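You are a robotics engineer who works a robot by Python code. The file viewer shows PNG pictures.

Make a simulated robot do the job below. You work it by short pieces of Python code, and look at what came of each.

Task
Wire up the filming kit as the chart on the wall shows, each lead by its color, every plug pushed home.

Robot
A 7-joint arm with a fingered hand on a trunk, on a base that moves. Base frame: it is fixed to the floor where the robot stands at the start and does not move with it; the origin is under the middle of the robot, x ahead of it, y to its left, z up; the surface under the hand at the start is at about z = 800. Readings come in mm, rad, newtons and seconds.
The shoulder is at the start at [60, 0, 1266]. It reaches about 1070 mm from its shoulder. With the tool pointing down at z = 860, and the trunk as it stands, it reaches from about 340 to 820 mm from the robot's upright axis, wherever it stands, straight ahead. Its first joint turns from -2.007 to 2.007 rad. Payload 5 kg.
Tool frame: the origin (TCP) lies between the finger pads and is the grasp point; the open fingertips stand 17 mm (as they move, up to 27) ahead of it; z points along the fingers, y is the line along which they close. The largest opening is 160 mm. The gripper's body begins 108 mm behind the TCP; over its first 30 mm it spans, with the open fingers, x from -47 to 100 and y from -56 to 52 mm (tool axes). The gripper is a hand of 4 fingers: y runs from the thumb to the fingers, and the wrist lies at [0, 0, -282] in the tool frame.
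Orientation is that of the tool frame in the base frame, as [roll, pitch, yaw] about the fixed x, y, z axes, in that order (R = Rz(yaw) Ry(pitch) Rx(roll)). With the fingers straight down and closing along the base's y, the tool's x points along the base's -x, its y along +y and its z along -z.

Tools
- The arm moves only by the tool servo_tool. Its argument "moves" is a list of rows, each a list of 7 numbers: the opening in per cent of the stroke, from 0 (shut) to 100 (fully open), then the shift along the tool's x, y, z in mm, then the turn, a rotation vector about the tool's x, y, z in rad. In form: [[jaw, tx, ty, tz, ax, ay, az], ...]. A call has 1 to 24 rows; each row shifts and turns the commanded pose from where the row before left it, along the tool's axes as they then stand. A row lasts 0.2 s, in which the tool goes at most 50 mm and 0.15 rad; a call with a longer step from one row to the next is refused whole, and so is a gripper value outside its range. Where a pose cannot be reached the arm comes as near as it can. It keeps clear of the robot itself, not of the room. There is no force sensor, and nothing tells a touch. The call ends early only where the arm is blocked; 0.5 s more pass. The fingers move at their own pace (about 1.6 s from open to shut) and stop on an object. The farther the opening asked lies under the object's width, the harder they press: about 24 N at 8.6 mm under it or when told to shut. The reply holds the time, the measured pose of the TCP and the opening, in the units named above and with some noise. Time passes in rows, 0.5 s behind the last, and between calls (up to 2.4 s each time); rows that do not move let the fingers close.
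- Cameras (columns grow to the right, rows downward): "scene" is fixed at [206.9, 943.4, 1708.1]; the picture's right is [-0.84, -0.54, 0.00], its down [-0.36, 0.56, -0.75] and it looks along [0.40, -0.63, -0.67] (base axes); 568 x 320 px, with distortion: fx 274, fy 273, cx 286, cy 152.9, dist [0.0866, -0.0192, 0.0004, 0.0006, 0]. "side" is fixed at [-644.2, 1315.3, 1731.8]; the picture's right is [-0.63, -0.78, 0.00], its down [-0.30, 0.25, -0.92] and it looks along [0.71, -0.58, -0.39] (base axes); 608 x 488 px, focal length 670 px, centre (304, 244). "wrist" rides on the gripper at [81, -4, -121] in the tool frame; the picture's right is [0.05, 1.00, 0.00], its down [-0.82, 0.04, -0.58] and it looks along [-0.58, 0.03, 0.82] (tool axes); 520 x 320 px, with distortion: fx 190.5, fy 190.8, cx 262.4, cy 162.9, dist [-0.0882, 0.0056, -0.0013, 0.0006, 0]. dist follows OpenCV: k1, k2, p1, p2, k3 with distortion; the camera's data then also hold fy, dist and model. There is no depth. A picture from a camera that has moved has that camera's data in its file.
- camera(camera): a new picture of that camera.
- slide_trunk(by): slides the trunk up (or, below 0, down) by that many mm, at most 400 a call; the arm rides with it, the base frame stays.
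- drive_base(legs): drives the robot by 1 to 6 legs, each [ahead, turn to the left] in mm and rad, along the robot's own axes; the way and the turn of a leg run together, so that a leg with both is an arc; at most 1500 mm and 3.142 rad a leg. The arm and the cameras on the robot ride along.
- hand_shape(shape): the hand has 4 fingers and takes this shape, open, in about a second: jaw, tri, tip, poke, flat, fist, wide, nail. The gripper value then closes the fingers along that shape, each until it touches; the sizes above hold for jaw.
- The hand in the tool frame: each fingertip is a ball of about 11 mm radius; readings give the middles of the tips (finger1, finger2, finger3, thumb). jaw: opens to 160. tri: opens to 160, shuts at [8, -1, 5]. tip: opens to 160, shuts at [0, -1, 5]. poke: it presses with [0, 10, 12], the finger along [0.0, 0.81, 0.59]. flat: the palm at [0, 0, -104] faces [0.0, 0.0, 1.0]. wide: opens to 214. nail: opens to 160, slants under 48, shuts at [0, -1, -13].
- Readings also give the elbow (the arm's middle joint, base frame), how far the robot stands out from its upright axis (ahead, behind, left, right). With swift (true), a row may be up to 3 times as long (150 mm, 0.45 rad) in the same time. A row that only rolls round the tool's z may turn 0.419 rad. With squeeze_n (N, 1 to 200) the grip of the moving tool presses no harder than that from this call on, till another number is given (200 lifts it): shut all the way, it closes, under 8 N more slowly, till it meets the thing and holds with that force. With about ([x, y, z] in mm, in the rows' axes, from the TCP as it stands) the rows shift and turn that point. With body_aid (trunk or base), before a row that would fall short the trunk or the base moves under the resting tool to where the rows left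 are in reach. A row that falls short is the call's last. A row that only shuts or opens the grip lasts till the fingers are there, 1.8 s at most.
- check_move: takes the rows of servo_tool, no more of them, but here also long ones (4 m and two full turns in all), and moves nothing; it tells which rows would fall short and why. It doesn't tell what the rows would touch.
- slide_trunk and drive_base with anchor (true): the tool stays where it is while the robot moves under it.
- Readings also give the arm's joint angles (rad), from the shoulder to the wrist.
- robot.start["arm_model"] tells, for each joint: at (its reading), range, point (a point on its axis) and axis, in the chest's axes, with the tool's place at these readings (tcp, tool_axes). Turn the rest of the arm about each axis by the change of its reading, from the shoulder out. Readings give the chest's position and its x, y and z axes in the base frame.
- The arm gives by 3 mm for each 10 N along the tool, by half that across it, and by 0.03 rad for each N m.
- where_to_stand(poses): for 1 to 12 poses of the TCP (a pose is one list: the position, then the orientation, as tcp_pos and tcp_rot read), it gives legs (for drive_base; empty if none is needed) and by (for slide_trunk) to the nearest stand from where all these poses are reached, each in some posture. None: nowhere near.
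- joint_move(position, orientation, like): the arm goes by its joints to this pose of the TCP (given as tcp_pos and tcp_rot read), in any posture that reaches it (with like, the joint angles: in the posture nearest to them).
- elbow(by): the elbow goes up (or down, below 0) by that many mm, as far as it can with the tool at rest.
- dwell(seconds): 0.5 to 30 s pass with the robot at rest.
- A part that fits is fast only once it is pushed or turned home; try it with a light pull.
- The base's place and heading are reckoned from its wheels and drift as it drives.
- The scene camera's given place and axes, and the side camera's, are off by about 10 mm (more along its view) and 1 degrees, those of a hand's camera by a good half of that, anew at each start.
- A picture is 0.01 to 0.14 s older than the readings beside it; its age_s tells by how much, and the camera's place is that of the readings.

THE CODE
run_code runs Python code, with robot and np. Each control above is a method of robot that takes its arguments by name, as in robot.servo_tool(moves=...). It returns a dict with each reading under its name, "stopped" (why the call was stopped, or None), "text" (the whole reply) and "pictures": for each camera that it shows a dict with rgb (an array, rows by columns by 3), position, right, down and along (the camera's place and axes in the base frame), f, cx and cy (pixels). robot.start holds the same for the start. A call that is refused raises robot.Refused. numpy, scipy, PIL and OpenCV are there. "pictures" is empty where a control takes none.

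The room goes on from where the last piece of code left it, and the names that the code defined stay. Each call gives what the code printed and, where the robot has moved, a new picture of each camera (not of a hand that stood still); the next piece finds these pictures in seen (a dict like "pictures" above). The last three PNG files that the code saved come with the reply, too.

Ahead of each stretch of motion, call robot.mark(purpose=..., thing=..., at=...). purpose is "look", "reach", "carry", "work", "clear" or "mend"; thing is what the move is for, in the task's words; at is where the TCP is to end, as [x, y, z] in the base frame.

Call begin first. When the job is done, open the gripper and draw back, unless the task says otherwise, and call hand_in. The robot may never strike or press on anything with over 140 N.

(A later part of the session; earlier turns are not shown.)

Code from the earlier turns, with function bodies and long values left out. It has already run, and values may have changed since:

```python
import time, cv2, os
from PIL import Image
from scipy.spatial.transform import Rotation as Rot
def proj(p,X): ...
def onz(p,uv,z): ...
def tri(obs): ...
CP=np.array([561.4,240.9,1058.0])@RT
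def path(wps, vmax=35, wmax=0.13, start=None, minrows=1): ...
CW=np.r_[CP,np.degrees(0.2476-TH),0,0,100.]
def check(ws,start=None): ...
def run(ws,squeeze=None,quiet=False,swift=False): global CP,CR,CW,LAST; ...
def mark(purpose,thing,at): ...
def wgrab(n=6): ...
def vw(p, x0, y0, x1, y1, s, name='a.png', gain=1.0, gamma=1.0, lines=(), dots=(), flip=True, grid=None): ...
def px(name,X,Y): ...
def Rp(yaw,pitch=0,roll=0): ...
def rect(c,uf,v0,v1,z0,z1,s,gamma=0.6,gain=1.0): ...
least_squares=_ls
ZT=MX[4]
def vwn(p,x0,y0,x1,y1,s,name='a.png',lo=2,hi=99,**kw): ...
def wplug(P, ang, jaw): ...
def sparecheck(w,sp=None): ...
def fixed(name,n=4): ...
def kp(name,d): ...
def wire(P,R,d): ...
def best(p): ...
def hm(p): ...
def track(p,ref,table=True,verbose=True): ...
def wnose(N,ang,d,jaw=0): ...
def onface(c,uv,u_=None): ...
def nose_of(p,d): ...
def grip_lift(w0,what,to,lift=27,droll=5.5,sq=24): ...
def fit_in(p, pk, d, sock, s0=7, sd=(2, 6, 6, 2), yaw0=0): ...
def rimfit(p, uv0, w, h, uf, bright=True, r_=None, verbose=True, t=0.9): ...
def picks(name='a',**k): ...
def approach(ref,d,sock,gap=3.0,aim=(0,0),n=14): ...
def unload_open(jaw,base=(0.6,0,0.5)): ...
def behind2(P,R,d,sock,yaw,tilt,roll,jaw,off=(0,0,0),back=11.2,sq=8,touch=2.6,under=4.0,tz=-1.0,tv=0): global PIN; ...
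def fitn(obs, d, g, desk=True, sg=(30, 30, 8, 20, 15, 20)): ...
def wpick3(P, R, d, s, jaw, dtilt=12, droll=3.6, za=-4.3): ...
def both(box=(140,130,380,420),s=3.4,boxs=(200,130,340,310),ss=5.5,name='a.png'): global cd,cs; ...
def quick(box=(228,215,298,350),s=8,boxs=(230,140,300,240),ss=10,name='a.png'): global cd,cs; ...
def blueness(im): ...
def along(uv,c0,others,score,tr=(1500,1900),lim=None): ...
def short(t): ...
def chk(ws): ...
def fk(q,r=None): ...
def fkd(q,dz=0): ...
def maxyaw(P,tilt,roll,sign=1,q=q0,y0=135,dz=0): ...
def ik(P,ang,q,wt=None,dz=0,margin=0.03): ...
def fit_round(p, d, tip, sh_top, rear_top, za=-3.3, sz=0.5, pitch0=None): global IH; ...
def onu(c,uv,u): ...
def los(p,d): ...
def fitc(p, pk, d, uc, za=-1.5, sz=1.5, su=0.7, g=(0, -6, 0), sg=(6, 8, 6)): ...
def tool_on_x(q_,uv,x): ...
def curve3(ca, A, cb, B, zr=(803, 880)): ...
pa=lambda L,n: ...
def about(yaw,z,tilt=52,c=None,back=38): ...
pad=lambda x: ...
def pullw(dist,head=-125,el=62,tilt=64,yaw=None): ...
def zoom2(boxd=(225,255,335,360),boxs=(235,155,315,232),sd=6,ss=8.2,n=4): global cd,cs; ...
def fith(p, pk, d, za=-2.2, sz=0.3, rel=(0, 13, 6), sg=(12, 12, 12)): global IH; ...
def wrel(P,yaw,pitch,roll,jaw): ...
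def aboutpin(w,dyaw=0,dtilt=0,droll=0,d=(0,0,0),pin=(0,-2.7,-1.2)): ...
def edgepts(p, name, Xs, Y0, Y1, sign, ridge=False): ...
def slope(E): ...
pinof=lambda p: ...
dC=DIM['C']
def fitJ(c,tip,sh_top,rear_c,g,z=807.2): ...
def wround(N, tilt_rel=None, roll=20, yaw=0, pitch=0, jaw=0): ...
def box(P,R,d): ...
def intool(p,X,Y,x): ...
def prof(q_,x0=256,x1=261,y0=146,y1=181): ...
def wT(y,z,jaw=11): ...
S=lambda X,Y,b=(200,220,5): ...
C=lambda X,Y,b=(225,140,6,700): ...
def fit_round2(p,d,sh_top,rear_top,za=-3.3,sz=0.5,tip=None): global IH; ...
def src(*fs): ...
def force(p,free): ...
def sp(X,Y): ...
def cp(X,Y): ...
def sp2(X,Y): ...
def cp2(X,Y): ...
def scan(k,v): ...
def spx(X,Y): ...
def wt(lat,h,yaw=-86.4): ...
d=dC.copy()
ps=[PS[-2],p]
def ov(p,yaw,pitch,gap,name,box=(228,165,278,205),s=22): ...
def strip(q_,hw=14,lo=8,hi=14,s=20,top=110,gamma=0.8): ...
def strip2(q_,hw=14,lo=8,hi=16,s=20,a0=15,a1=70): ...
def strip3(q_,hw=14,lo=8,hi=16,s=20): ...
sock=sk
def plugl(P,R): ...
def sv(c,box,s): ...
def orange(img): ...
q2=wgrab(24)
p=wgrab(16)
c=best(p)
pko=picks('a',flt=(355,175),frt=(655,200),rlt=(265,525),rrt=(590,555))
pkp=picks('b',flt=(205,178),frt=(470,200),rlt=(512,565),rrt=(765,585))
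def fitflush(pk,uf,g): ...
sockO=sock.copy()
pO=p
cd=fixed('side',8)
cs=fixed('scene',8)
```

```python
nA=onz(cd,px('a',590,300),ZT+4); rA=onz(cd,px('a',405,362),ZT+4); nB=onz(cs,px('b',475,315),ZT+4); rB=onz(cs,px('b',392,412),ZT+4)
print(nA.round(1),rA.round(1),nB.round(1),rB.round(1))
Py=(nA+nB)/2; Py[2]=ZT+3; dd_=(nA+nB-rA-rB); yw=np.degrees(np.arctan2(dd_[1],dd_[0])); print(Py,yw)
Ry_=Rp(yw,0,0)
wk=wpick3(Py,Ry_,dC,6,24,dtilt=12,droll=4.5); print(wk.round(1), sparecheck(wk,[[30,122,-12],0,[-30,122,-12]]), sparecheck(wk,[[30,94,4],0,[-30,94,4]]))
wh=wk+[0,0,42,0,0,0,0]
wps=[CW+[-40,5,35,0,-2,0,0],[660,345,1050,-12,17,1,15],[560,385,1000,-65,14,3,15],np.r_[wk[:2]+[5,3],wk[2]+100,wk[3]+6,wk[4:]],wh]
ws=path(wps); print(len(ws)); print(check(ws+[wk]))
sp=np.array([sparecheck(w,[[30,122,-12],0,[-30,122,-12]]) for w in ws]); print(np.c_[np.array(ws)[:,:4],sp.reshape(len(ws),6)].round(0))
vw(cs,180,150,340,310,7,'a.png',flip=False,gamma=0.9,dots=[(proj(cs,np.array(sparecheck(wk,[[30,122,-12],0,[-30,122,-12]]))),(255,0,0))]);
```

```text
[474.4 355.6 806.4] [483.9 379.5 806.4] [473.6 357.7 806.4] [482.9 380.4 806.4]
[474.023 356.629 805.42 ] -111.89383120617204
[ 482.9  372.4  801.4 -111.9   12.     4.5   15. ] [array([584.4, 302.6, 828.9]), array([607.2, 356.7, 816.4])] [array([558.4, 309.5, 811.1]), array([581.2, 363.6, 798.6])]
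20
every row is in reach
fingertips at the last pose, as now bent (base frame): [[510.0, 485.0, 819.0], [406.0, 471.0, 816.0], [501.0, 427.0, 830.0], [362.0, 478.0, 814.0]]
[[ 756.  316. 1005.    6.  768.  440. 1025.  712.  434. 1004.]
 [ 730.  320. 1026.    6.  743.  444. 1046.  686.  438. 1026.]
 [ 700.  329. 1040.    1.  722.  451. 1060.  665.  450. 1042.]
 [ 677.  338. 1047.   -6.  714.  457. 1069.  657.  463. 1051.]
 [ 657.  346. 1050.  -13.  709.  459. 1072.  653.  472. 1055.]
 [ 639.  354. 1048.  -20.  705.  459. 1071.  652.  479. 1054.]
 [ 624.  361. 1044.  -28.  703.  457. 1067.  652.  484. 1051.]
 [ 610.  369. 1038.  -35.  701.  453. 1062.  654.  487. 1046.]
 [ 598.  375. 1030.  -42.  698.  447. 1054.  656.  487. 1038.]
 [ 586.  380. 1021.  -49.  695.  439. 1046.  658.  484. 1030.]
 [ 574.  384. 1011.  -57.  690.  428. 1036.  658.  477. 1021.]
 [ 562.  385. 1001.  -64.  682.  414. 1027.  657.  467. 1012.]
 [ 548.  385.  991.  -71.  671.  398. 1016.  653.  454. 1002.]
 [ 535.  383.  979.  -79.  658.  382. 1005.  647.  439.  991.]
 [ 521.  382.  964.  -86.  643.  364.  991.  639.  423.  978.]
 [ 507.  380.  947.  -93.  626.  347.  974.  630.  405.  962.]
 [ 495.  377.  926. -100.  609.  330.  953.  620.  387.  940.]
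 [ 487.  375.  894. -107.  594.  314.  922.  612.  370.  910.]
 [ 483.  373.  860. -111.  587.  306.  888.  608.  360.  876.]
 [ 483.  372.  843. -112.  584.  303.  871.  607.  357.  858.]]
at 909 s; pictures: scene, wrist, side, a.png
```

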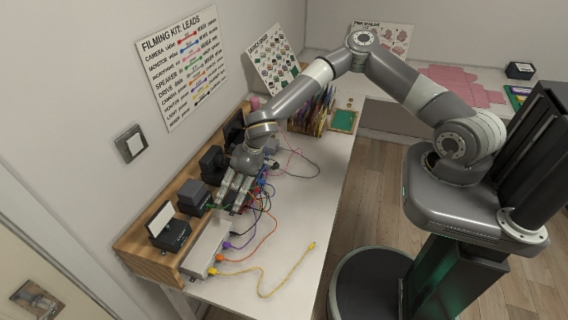

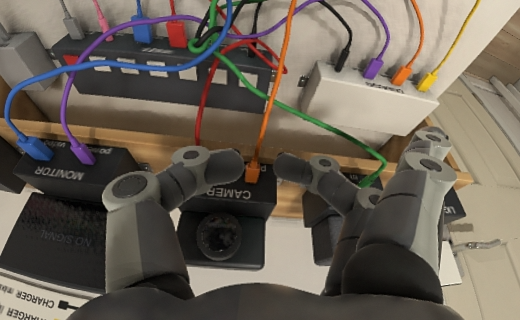

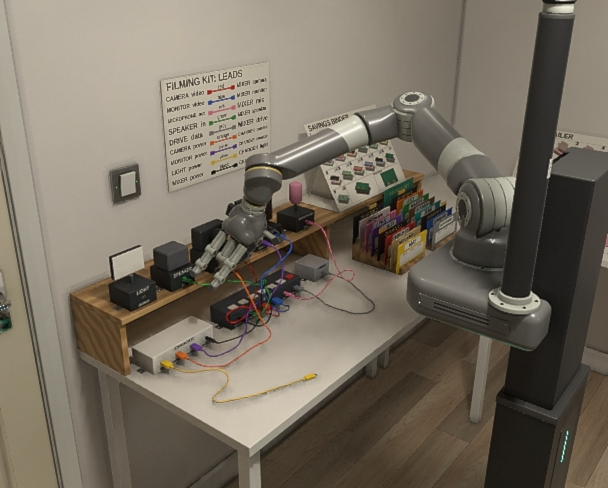

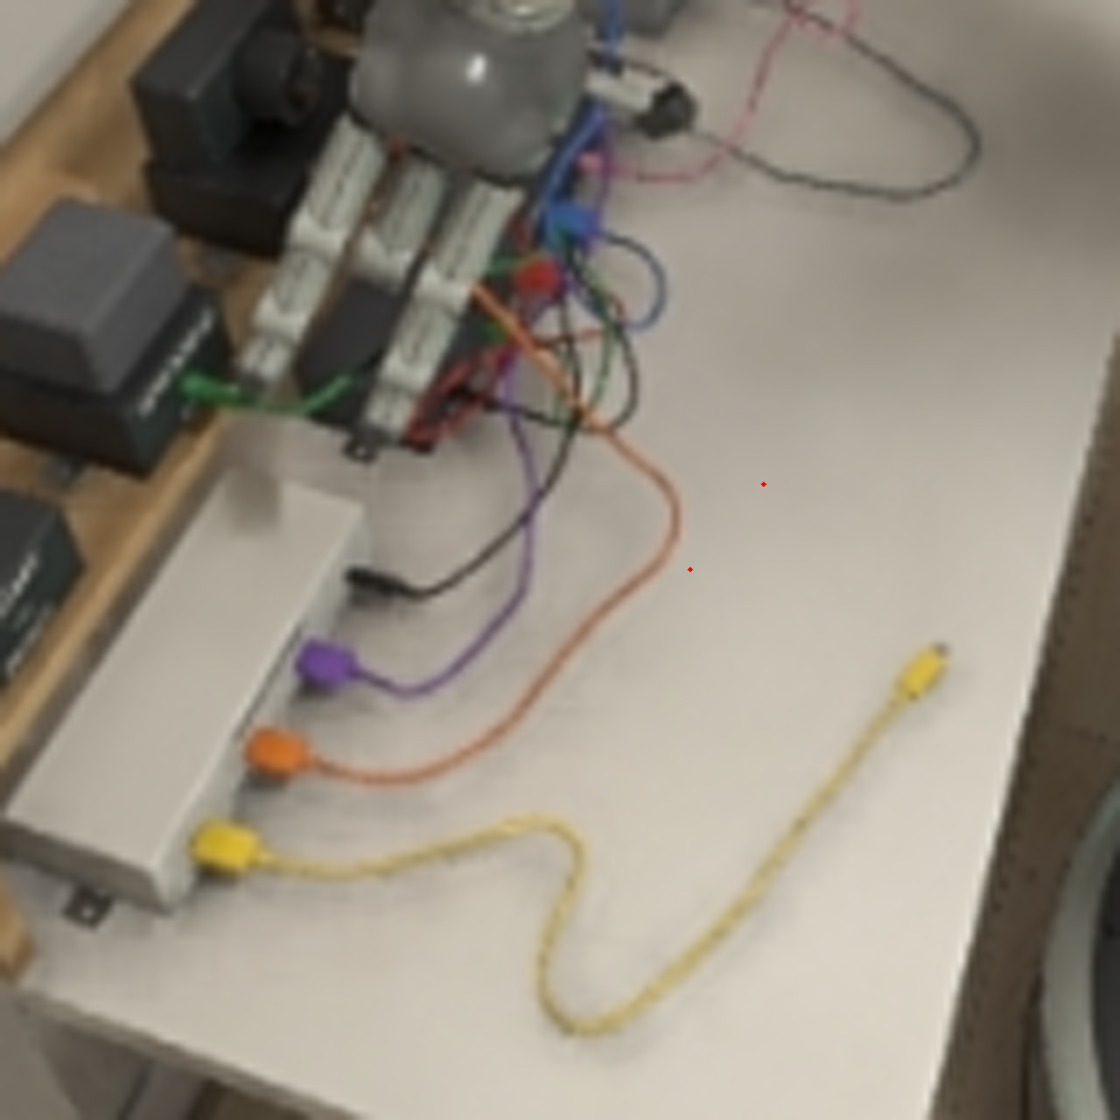

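```python
mark('reach','yellow plug',wk)
run(ws,quiet=True)
p=wgrab(10); print((p['tcp']-p['CP']).round(2),p['tips'])
c=best(p); print(proj(c,np.array([Py,Py-Ry_[:,0]*24.8])))
vwn(p,230,110,290,170,16,'a.png',gamma=1.0)
```

```text
[1.77 0.76 0.92] [[ 30.1 121.9 -12.4]
 [  0.2  22.3 -11.5]
 [-30.9 125.5 -14.9]
 [ -0.9 -23.8 -14.2]]
[[253.954 141.915]
 [254.623 121.785]]
at 913 s; pictures: scene, wrist, side, a.png
```

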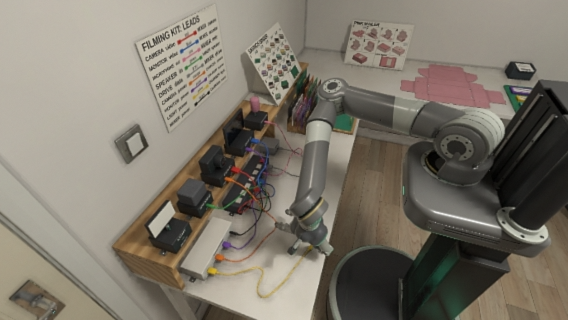

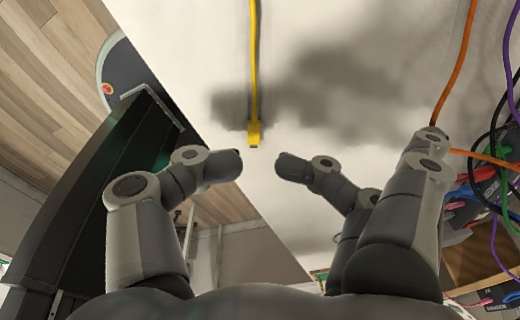

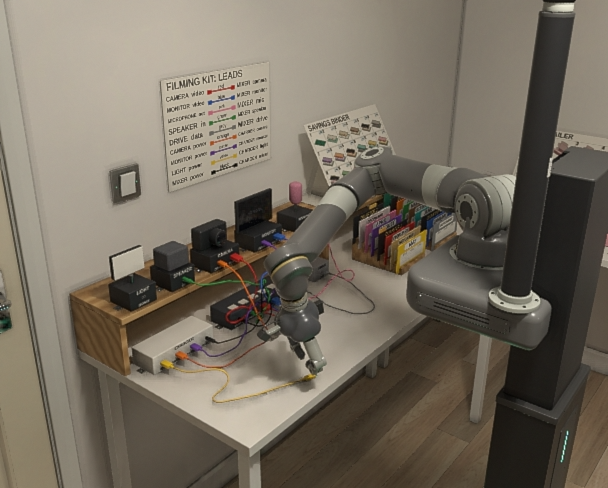

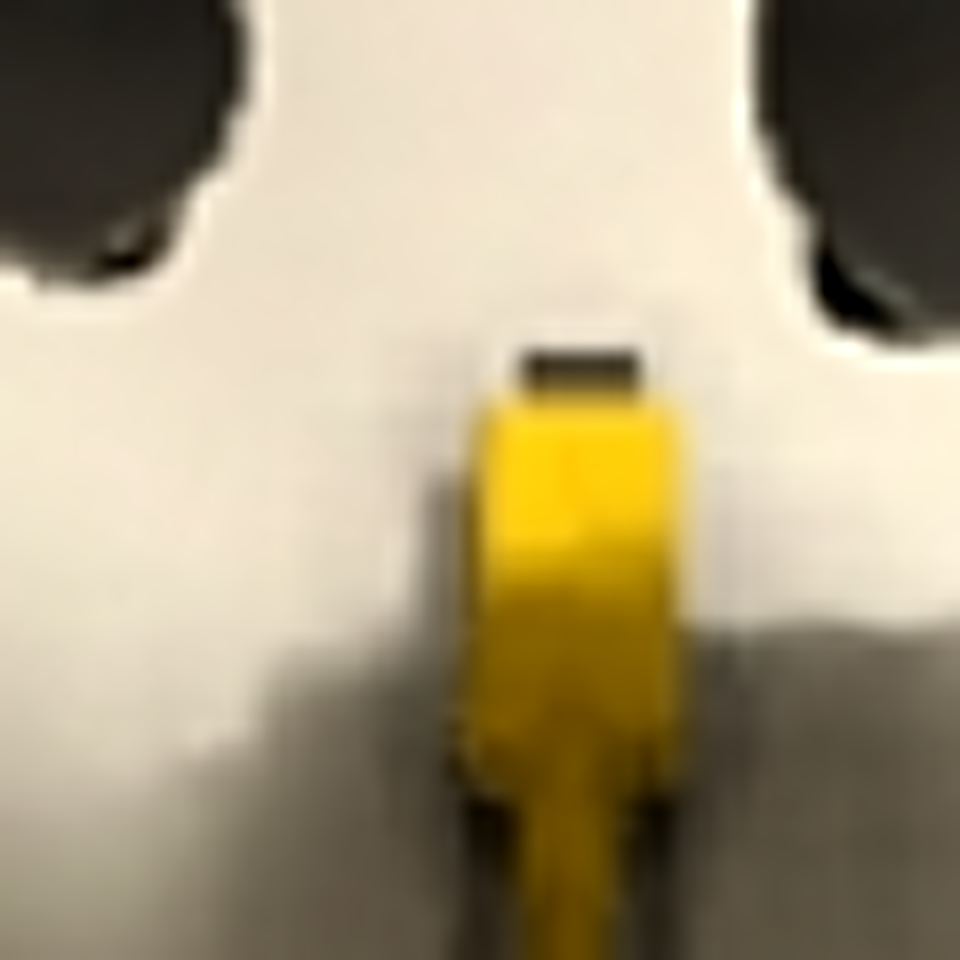

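```python
pk=picks('a',flt=(478,400),frt=(684,402),nlt=(524,352),nrt=(640,352),rlb=(466,800),rrb=(678,800))
Py,Ry_=fitn([(c,pk,0.4)],dC,np.r_[Py,yw,0,0],sg=(30,30,8,20,3,3))
a=vwn(p,230,110,290,170,16,'a.png',lines=[(proj(c,l),(0,255,0)) for l in wire(Py,Ry_,dC)])
cd=fixed('side',16); cs=fixed('scene',16)
Image.fromarray(np.hstack([vw(cd,165,225,290,300,8,None,flip=False,gamma=0.75),vw(cs,195,130,270,205,8,None,flip=False,gamma=0.75)])).save('b.png')
wk=wpick3(Py,Ry_,dC,6,14,dtilt=12,droll=4.5); print(wk.round(2))
lags=[(wgrab(1)['tcp']-CP) for _ in range(8)]; print(np.mean(lags,0).round(2))
```

```text
shoulder [473.5 357.3 805.6] ang [-111.8   -0.6    0.4] rear [482.7 380.3 805.8] cost 5.6
[ 482.31  373.11  801.73 -111.86   11.38    4.95    8.75]
[1.77 0.76 0.92]
at 913 s; pictures: a.png, b.png
```

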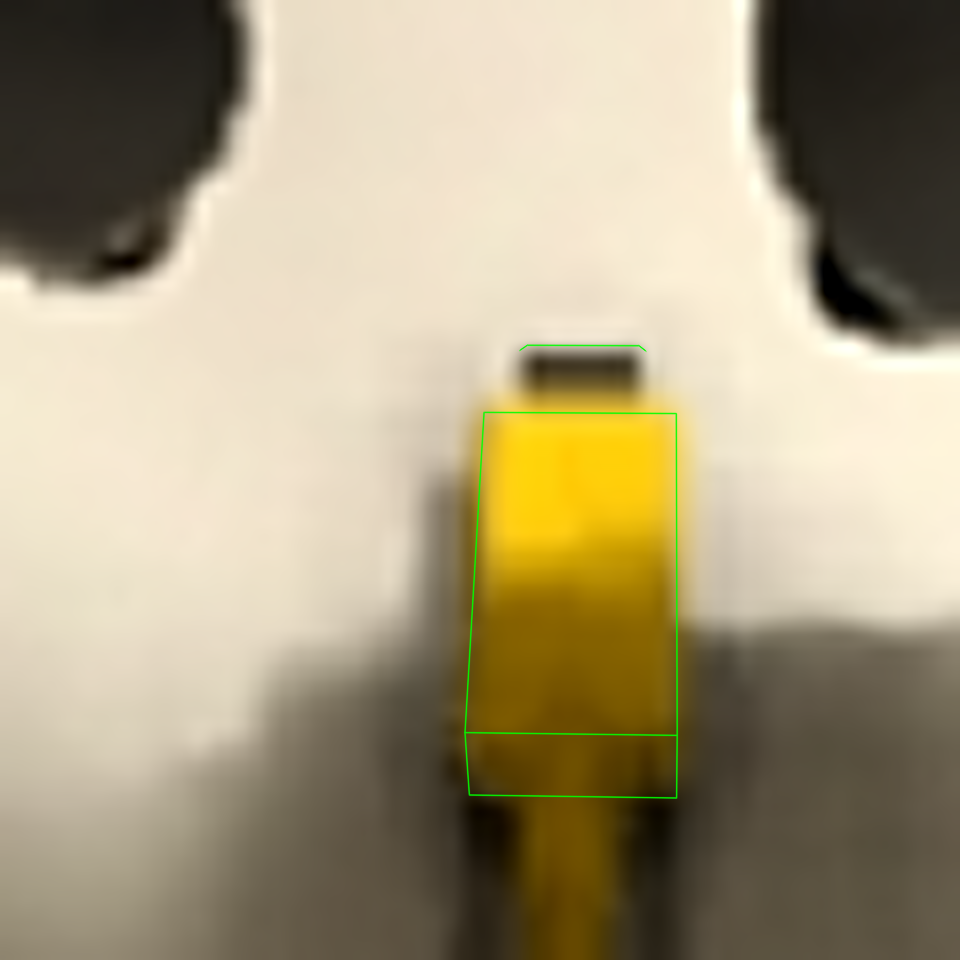

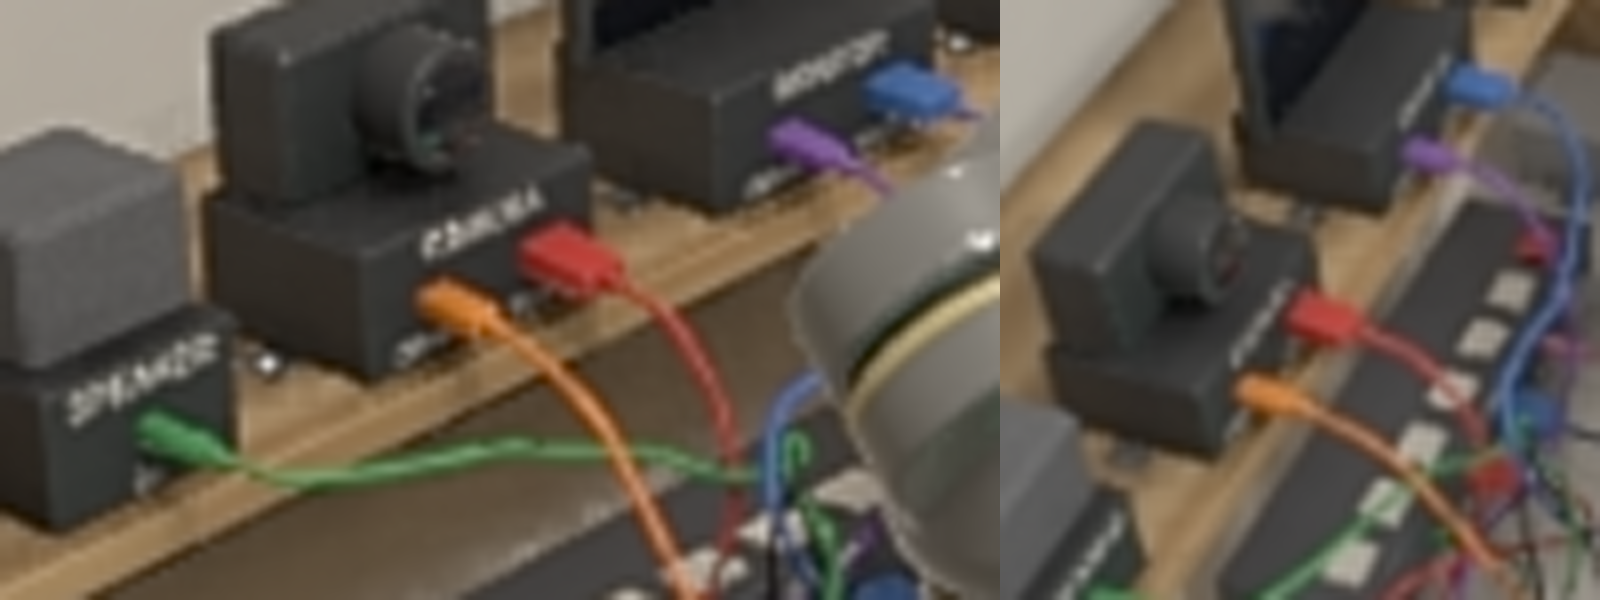

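```python
wk=wpick3(Py,Rp(-111.8,0,0),dC,6,14,dtilt=12,droll=4.5); wk[:2]-=[0.9,0.4]; wk[2]=802.3
wm=wk+[0,0,12,0,0,0,0]; wm[6]=16/1.6
mark('reach','yellow plug',wk)
run(path([wm,wk],vmax=14),quiet=True)
p=wgrab(8); print((p['tcp']-p['CP']).round(2),np.degrees(Rot.from_matrix(p['R']@p['CR'].T).as_rotvec()).round(2),p['tips'])
c=best(p); vwn(p,215,130,305,200,12,'a.png',lines=[(proj(c,l),(0,255,0)) for l in wire(Py,Ry_,dC)])
```

```text
[ 1.14 -1.62  1.4 ] [-0.05  0.06 -0.16] [[ 30.3 119.9 -10.1]
 [  0.5  15.3 -12.8]
 [-29.8 122.7 -13.7]
 [  0.  -20.  -13.6]]
at 914 s; pictures: scene, wrist, side, a.png
```

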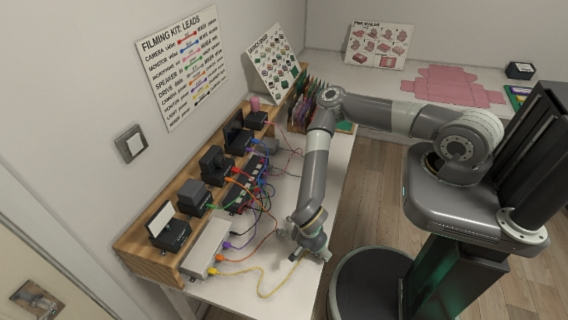

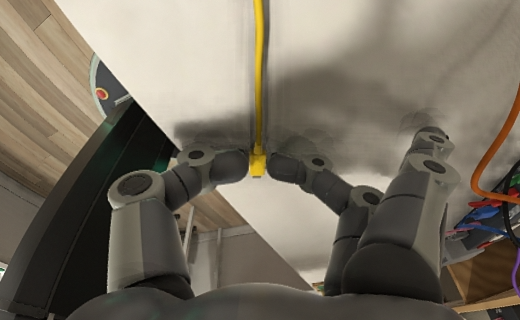

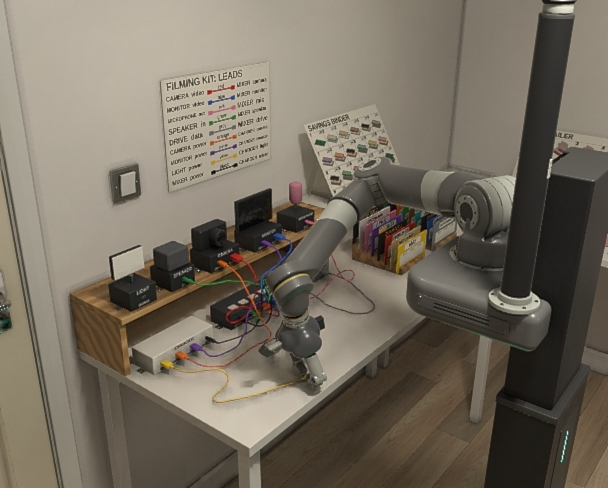

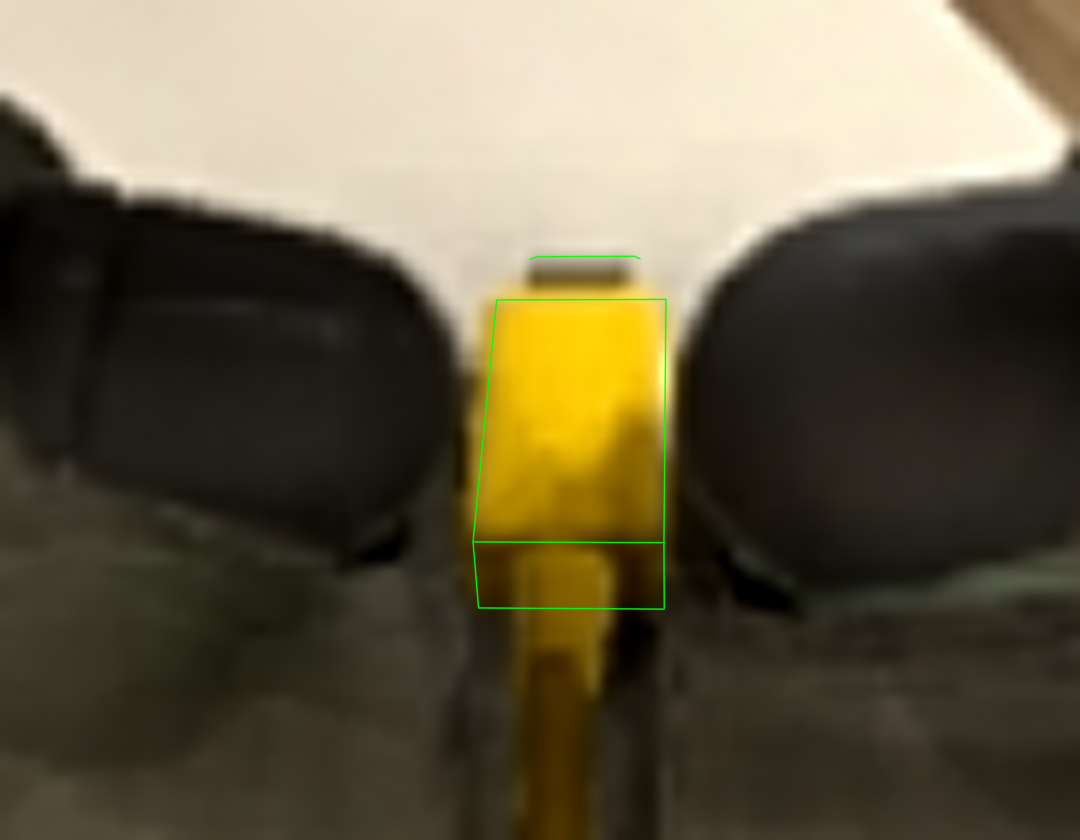

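```python
w0=CW+[0,0,-0.3,0,0,0,0]
r=grip_lift(w0,'yellow plug',np.array([805,562,982,0,12,4,0.]),lift=30,droll=3,sq=10)
p=wgrab(10); print(p['tips'])
vwn(p,225,130,295,200,14,'a.png')
```

```text
t 915.5 cmd [ 481.4  372.7  802.  -111.8   12.     4.5    0. ] err [ 1.2 -1.7  1.9] [-0.05  0.06 -0.16] w 5.8 q [ 0.49  1.67  1.13  2.13 -2.41  1.78  1.56] tips [-0.2, 11.4, -11.5] [-0.2, -17.2, -14.1]
t 916.8 cmd [ 481.4  372.7  832.  -111.8   12.     7.5    0. ] err [-0.2 -2.   1.1] [ 0.07  0.22 -0.25] w 3.7 q [ 0.48  1.61  1.16  2.18 -2.41  1.83  1.6 ] tips [0.1, 11.8, -11.1] [-0.4, -16.3, -12.5]
[[ 29.7  93.9   4.4]
 [  0.1  11.8 -11.1]
 [-29.8  97.9   3.9]
 [ -0.4 -16.3 -12.5]]
at 917 s; pictures: scene, wrist, side, a.png
```

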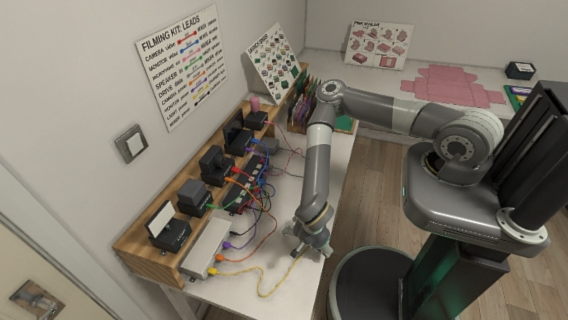

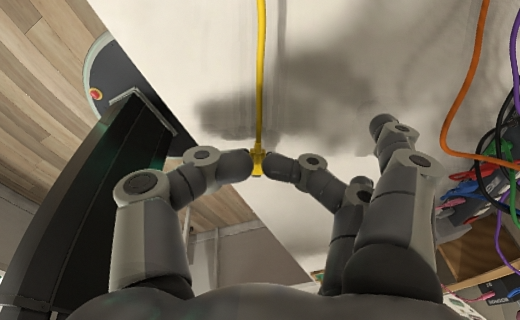

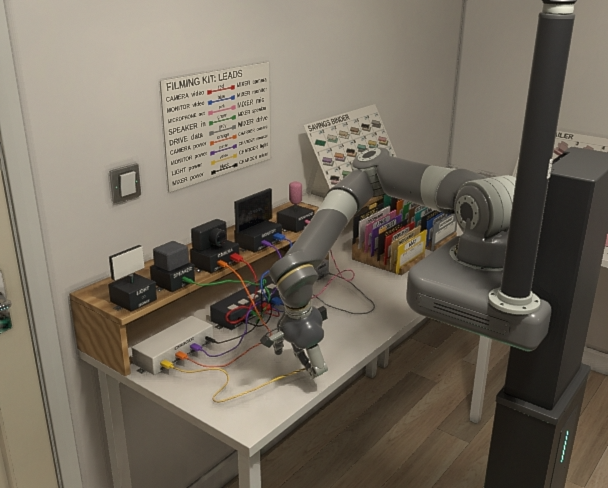

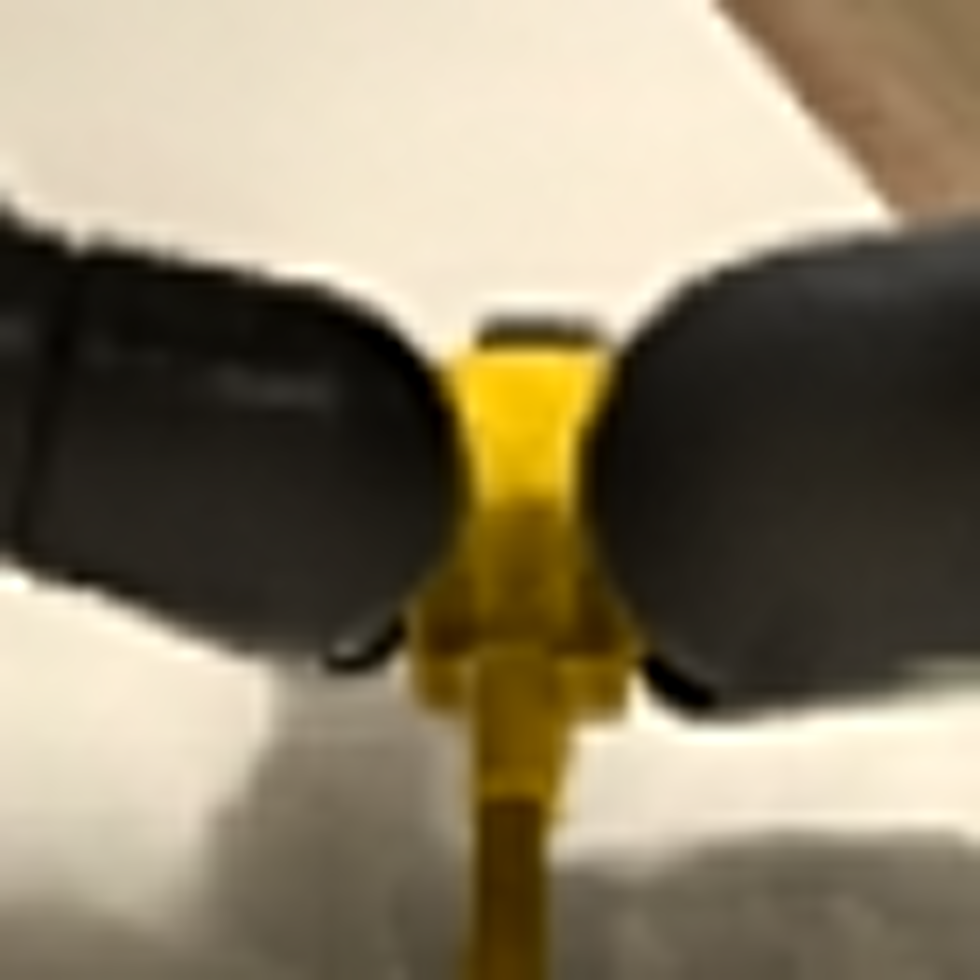

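```python
d=dC
pk=picks('a',nlt=(478,320),nrt=(600,322),rlt=(412,645),rrt=(636,655),rlb=(420,712),rrb=(626,718),fct=(540,348))
fith(p,pk,d,za=-0.3,rel=(0,10,4))
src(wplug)
# the light's socket from the earlier wrist pictures
for x in (ps[2],ps[6],q2):
    cc=best(x); print(proj(cc,np.array([824.2,562,985.5])))
vwn(ps[6],425,180,485,235,14,'b.png')
```

```text
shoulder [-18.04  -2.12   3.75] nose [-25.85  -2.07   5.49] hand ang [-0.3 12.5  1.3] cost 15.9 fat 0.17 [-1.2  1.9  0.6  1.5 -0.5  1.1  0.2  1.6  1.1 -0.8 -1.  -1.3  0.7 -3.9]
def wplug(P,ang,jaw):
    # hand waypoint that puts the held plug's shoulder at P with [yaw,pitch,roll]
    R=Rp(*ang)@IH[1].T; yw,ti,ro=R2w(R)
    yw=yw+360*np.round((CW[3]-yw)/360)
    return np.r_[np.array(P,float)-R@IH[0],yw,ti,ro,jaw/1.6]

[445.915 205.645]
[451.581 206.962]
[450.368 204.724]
at 917 s; pictures: b.png
```

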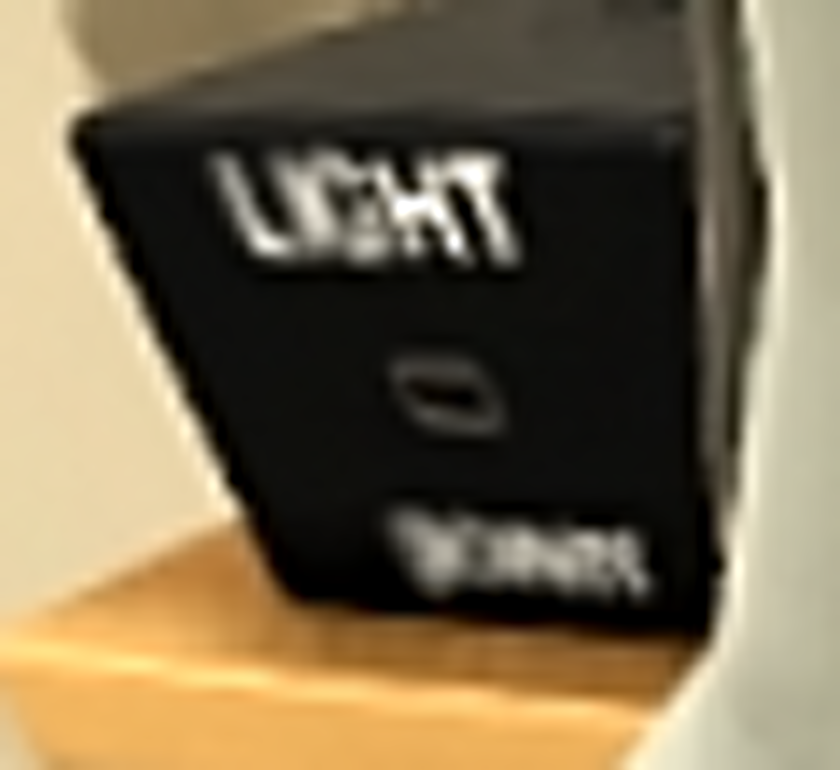

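```python
sock=onface(best(ps[6]),px('b',447,396),824.2); print(sock)
sock[2]=985.5
wend=wnose(sock+[-14.5,0,-1.5],[0,0,0],d); print(wend.round(1))
wps=[[488,382,875,-106,12,6.5,0],[545,445,945,-68,12,4,0],[650,530,982,-20,12.5,2,0],wend+[-45,0,1,0,0,0,0],wend]
ws=path(wps,vmax=32,wmax=0.12); print(len(ws)); print(check(ws+[wend+[25,0,0,0,0,0,0]]))
sp=np.array([sparecheck(w) for w in ws]); print(np.c_[np.array(ws)[:,:4],sp.reshape(len(ws),6)].round(0))
```

```text
[822.673 562.055 985.081]
[781.8 564.3 983.8  -0.3  12.5   1.3   0. ]
20
every row is in reach
fingertips at the last pose, as now bent (base frame): [[608.0, 818.0, 977.0], [652.0, 744.0, 996.0], [665.0, 835.0, 990.0], [658.0, 716.0, 998.0]]
[[ 483.  375.  847. -110.  564.  314.  862.  582.  369.  849.]
 [ 489.  383.  877. -105.  574.  328.  890.  587.  385.  877.]
 [ 497.  394.  897.  -99.  589.  350.  910.  595.  407.  896.]
 [ 507.  405.  912.  -92.  603.  372.  923.  602.  430.  910.]
 [ 517.  416.  923.  -85.  616.  394.  934.  609.  452.  921.]
 [ 527.  427.  933.  -78.  629.  417.  943.  614.  474.  930.]
 [ 539.  439.  941.  -72.  640.  441.  950.  619.  495.  937.]
 [ 550.  450.  948.  -65.  651.  464.  957.  624.  516.  944.]
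 [ 562.  462.  955.  -58.  661.  488.  964.  628.  536.  951.]
 [ 575.  474.  962.  -51.  670.  511.  970.  631.  555.  957.]
 [ 588.  486.  968.  -45.  678.  534.  976.  635.  573.  962.]
 [ 603.  498.  973.  -38.  686.  557.  980.  639.  590.  967.]
 [ 619.  510.  978.  -31.  695.  578.  984.  644.  605.  971.]
 [ 637.  522.  981.  -24.  705.  599.  987.  650.  620.  974.]
 [ 657.  534.  982.  -18.  715.  618.  988.  659.  632.  975.]
 [ 678.  546.  984.  -11.  726.  636.  989.  668.  644.  976.]
 [ 704.  557.  984.   -4.  741.  653.  990.  683.  653.  976.]
 [ 735.  564.  985.   -0.  765.  662.  990.  707.  658.  976.]
 [ 766.  564.  984.   -0.  796.  662.  989.  738.  658.  976.]
 [ 782.  564.  984.   -0.  812.  662.  989.  754.  658.  975.]]
at 917 s; pictures: scene, wrist, side
```

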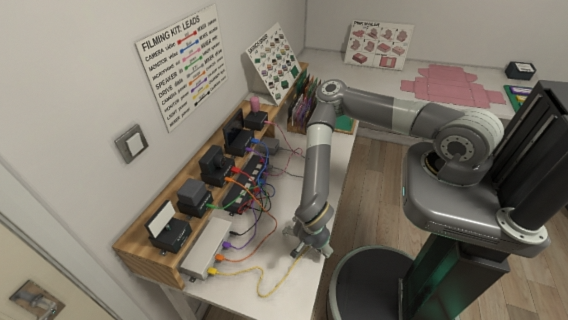

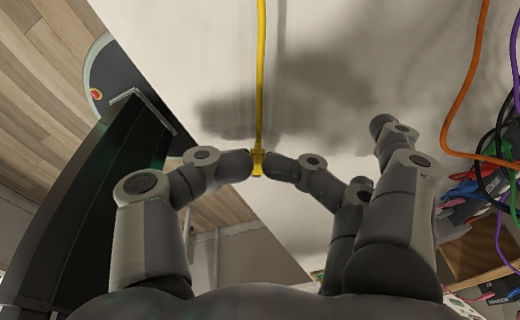

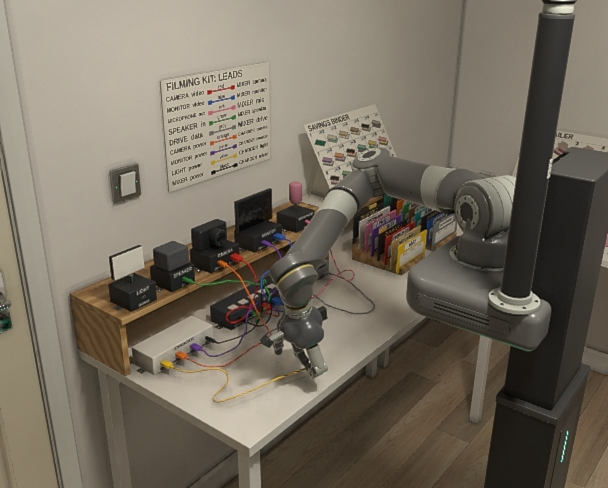

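```python
mark('carry','yellow plug',wend)
run(ws,quiet=True)
p=wgrab(12); print((p['tcp']-p['CP']).round(2),p['tips'])
ref=p; PS=[p]; c=best(p)
print(proj(c,sock))
vwn(p,228,140,288,210,14,'a.png',hi=97,gamma=0.8)
```

```text
[-0.22  0.94  1.11] [[ 29.7  93.9   4.4]
 [  0.1  11.8 -11.1]
 [-30.2  96.7   3.6]
 [ -0.4 -16.3 -12.5]]
[255.055 186.267]
at 921 s; pictures: scene, wrist, side, a.png
```

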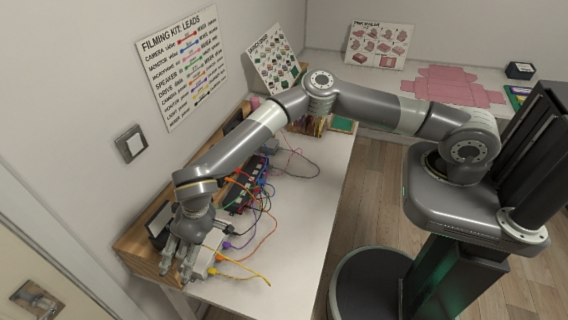

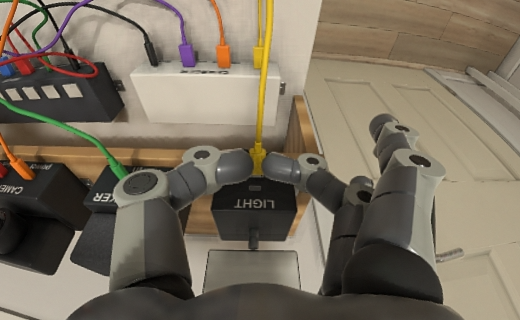

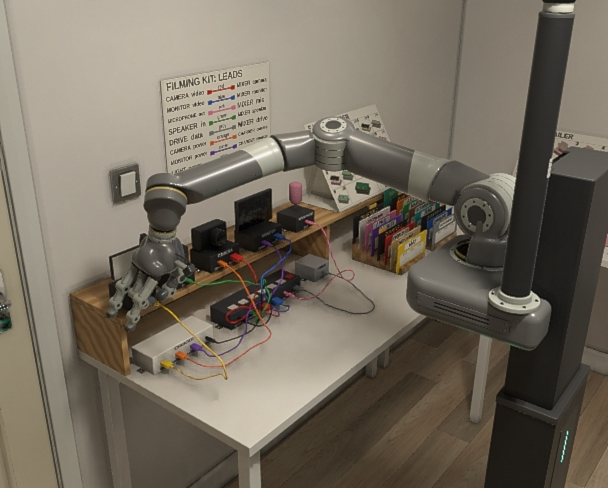

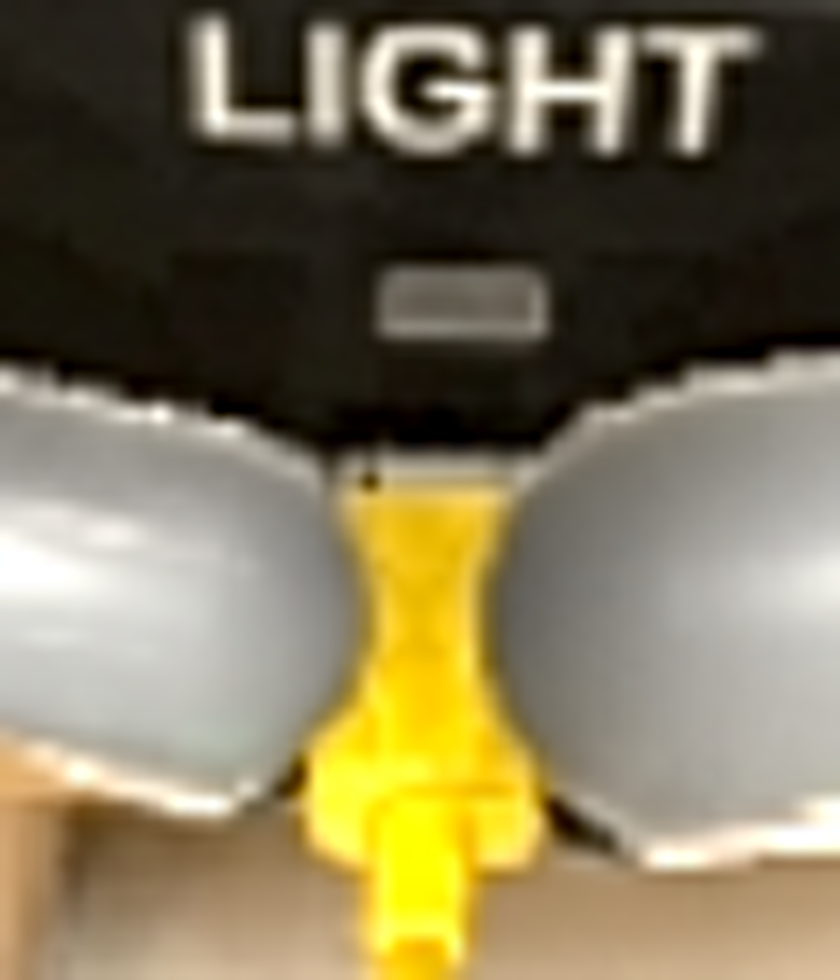

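```python
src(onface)
uvs=px('a',462,303)
sock=rimfit(p,uvs,10.2,4,824.4); print(tri([(c,uvs),(best(ps[6]),px('b',447,396))]))
print(proj(c,sockO))
vwn(p,0,145,60,200,16,'b.png',gamma=0.8); 
a=vwn(pO,240,155,270,190,26,'c.png',gamma=0.9)
ro=rect(c,sockO[0],sockO[1]-60,sockO[1]+35,sockO[2]-25,sockO[2]+28,9,gamma=0.7); rb=rect(best(pO),sockO[0],sockO[1]-60,sockO[1]+35,sockO[2]-25,sockO[2]+28,9,gamma=0.7)
for im in (ro,rb):
    for x in (35-6.05,35+6.05): cv2.line(im,(int(x*9),0),(int(x*9),im.shape[0]),(0,255,0),1)
    for y in (28-3,28+3): cv2.line(im,(0,int(y*9)),(im.shape[1],int(y*9)),(0,255,0),1)
Image.fromarray(np.vstack([ro,rb])).save('c.png')
```

```text
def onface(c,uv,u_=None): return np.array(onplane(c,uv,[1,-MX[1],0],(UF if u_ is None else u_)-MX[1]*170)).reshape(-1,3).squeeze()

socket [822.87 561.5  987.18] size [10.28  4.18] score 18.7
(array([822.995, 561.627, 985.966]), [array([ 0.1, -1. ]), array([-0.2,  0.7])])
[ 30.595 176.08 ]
at 921 s; pictures: b.png, c.png
```

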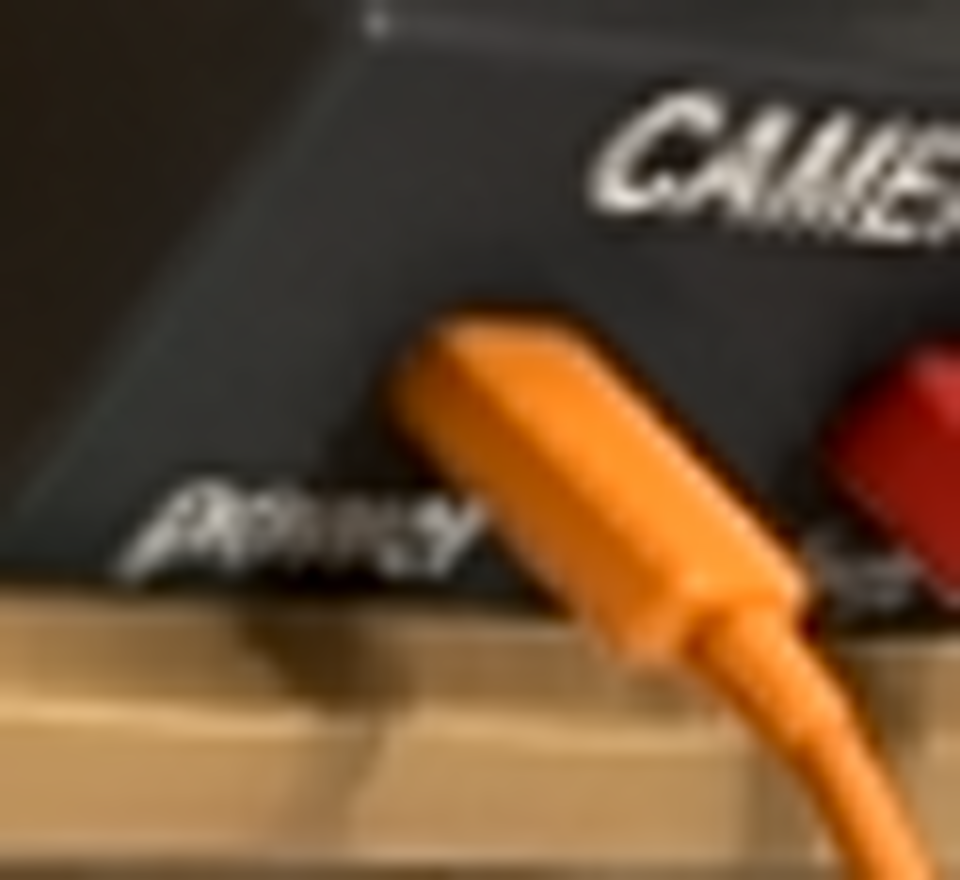

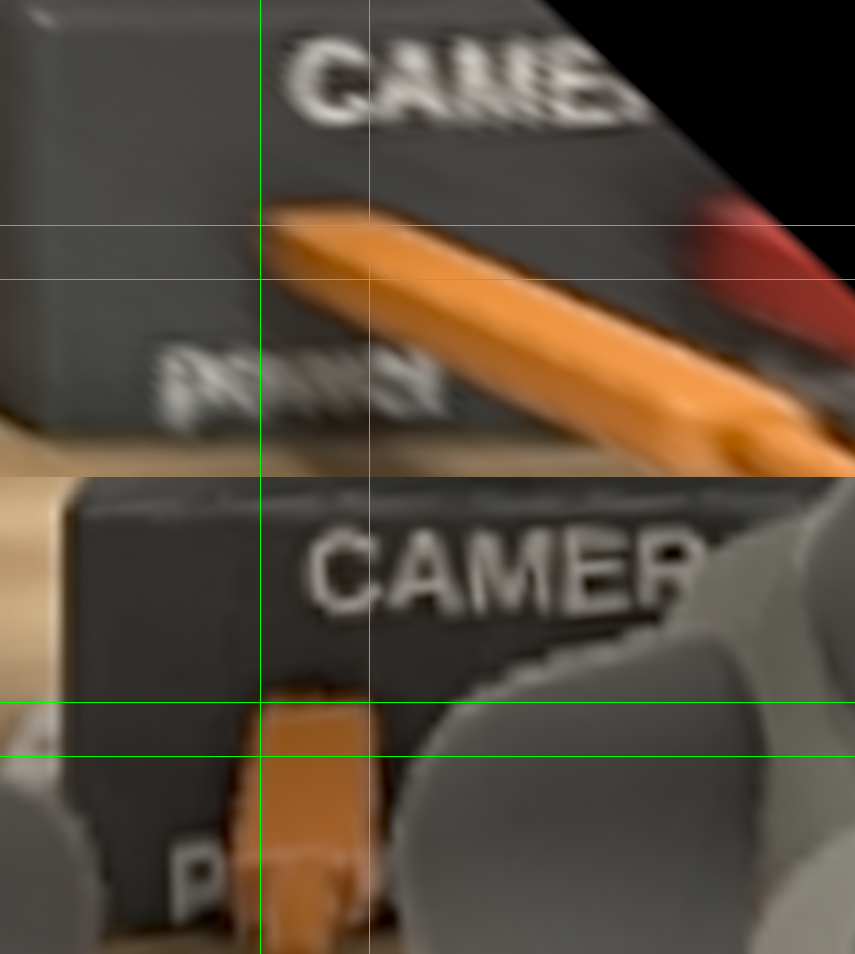

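```python
sp_=np.array([824.5,138.7,985.5])
rp=rect(best(pO),sp_[0],sp_[1]-60,sp_[1]+35,sp_[2]-25,sp_[2]+28,9,gamma=0.7)
for x in (35-6.05,35+6.05): cv2.line(rp,(int(x*9),0),(int(x*9),rp.shape[0]),(0,255,0),1)
for y in (28-3,28+3): cv2.line(rp,(0,int(y*9)),(rp.shape[1],int(y*9)),(0,255,0),1)
Image.fromarray(np.vstack([ro,rp])).save('c.png')
print(c['position'],best(pO)['position'])
pko=picks('b',flt=(432,318),frt=(572,322),rlt=(685,580),rrt=(808,582),rlb=(640,665))
def f(y): R=Rp(y[2],y[3],0); P=np.array([sockO[0],y[0],y[1]]); return np.concatenate([proj(c,P+R@kp(k,d))-uv for k,uv in pko.items()])
o=least_squares(f,np.r_[sockO[1:],0,0]); print(o.x.round(2),o.fun.round(1))
```

```text
[ 670.026  561.022 1091.094] [ 643.764  300.865 1082.926]
[313.21 987.23   1.36   4.62] [-0.5  0.   0.7 -0.3 -0.6 -0.3 -0.3 -0.5  0.8  1. ]
at 921 s; pictures: c.png
```

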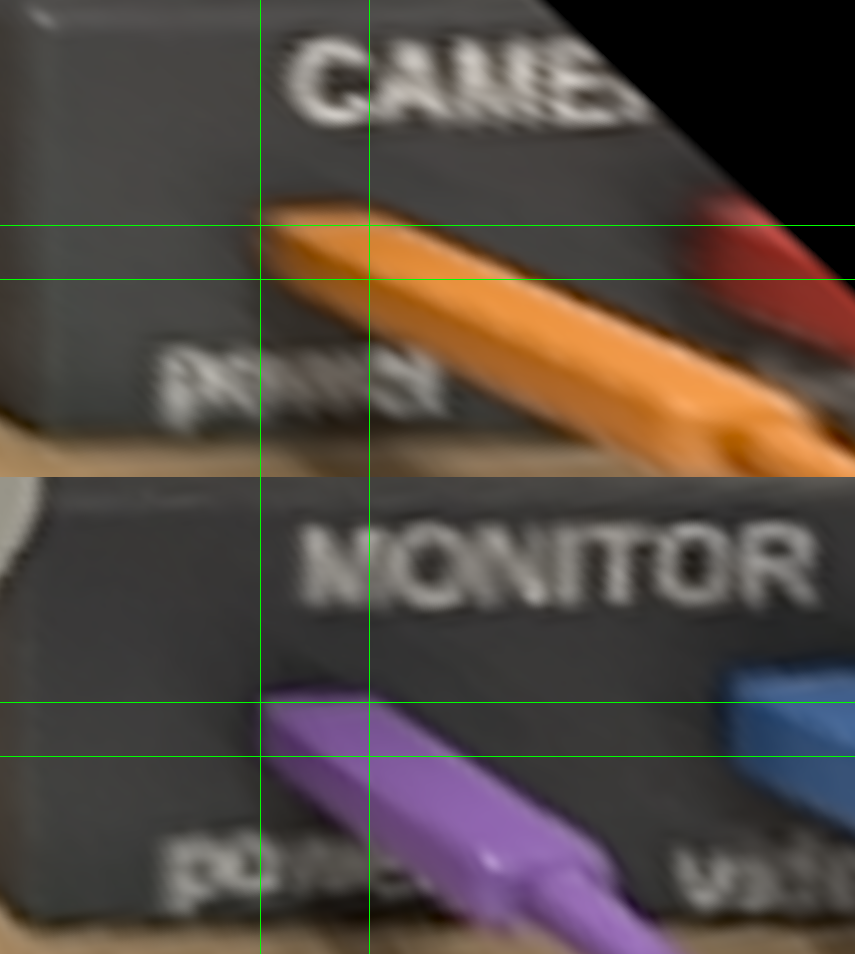

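```python
w1=CW+[4,-0.8,1.2,0,0,0,0]
mark('work','yellow plug',wnose(sock+[3.5,0,0],[0,0,0],d))
run([(CW+w1)/2,w1,w1],squeeze=16,quiet=True)
p=wgrab(16); track(p,ref); PS.append(p); print(p['tips']); c=best(p)
vwn(p,238,145,278,195,20,'a.png',hi=99.5,gamma=1.0)
```

```text
track [-0.58 -0.37  1.15] [-0.01 -0.22 -0.04] sd [0.16 0.07 0.12] n 45 24 res 0.09
[[ 29.7  93.9   4.4]
 [ -0.2  13.5 -11.1]
 [-30.1  94.1   3.2]
 [  0.  -16.6 -14.5]]
at 922 s; pictures: scene, wrist, side, a.png
```

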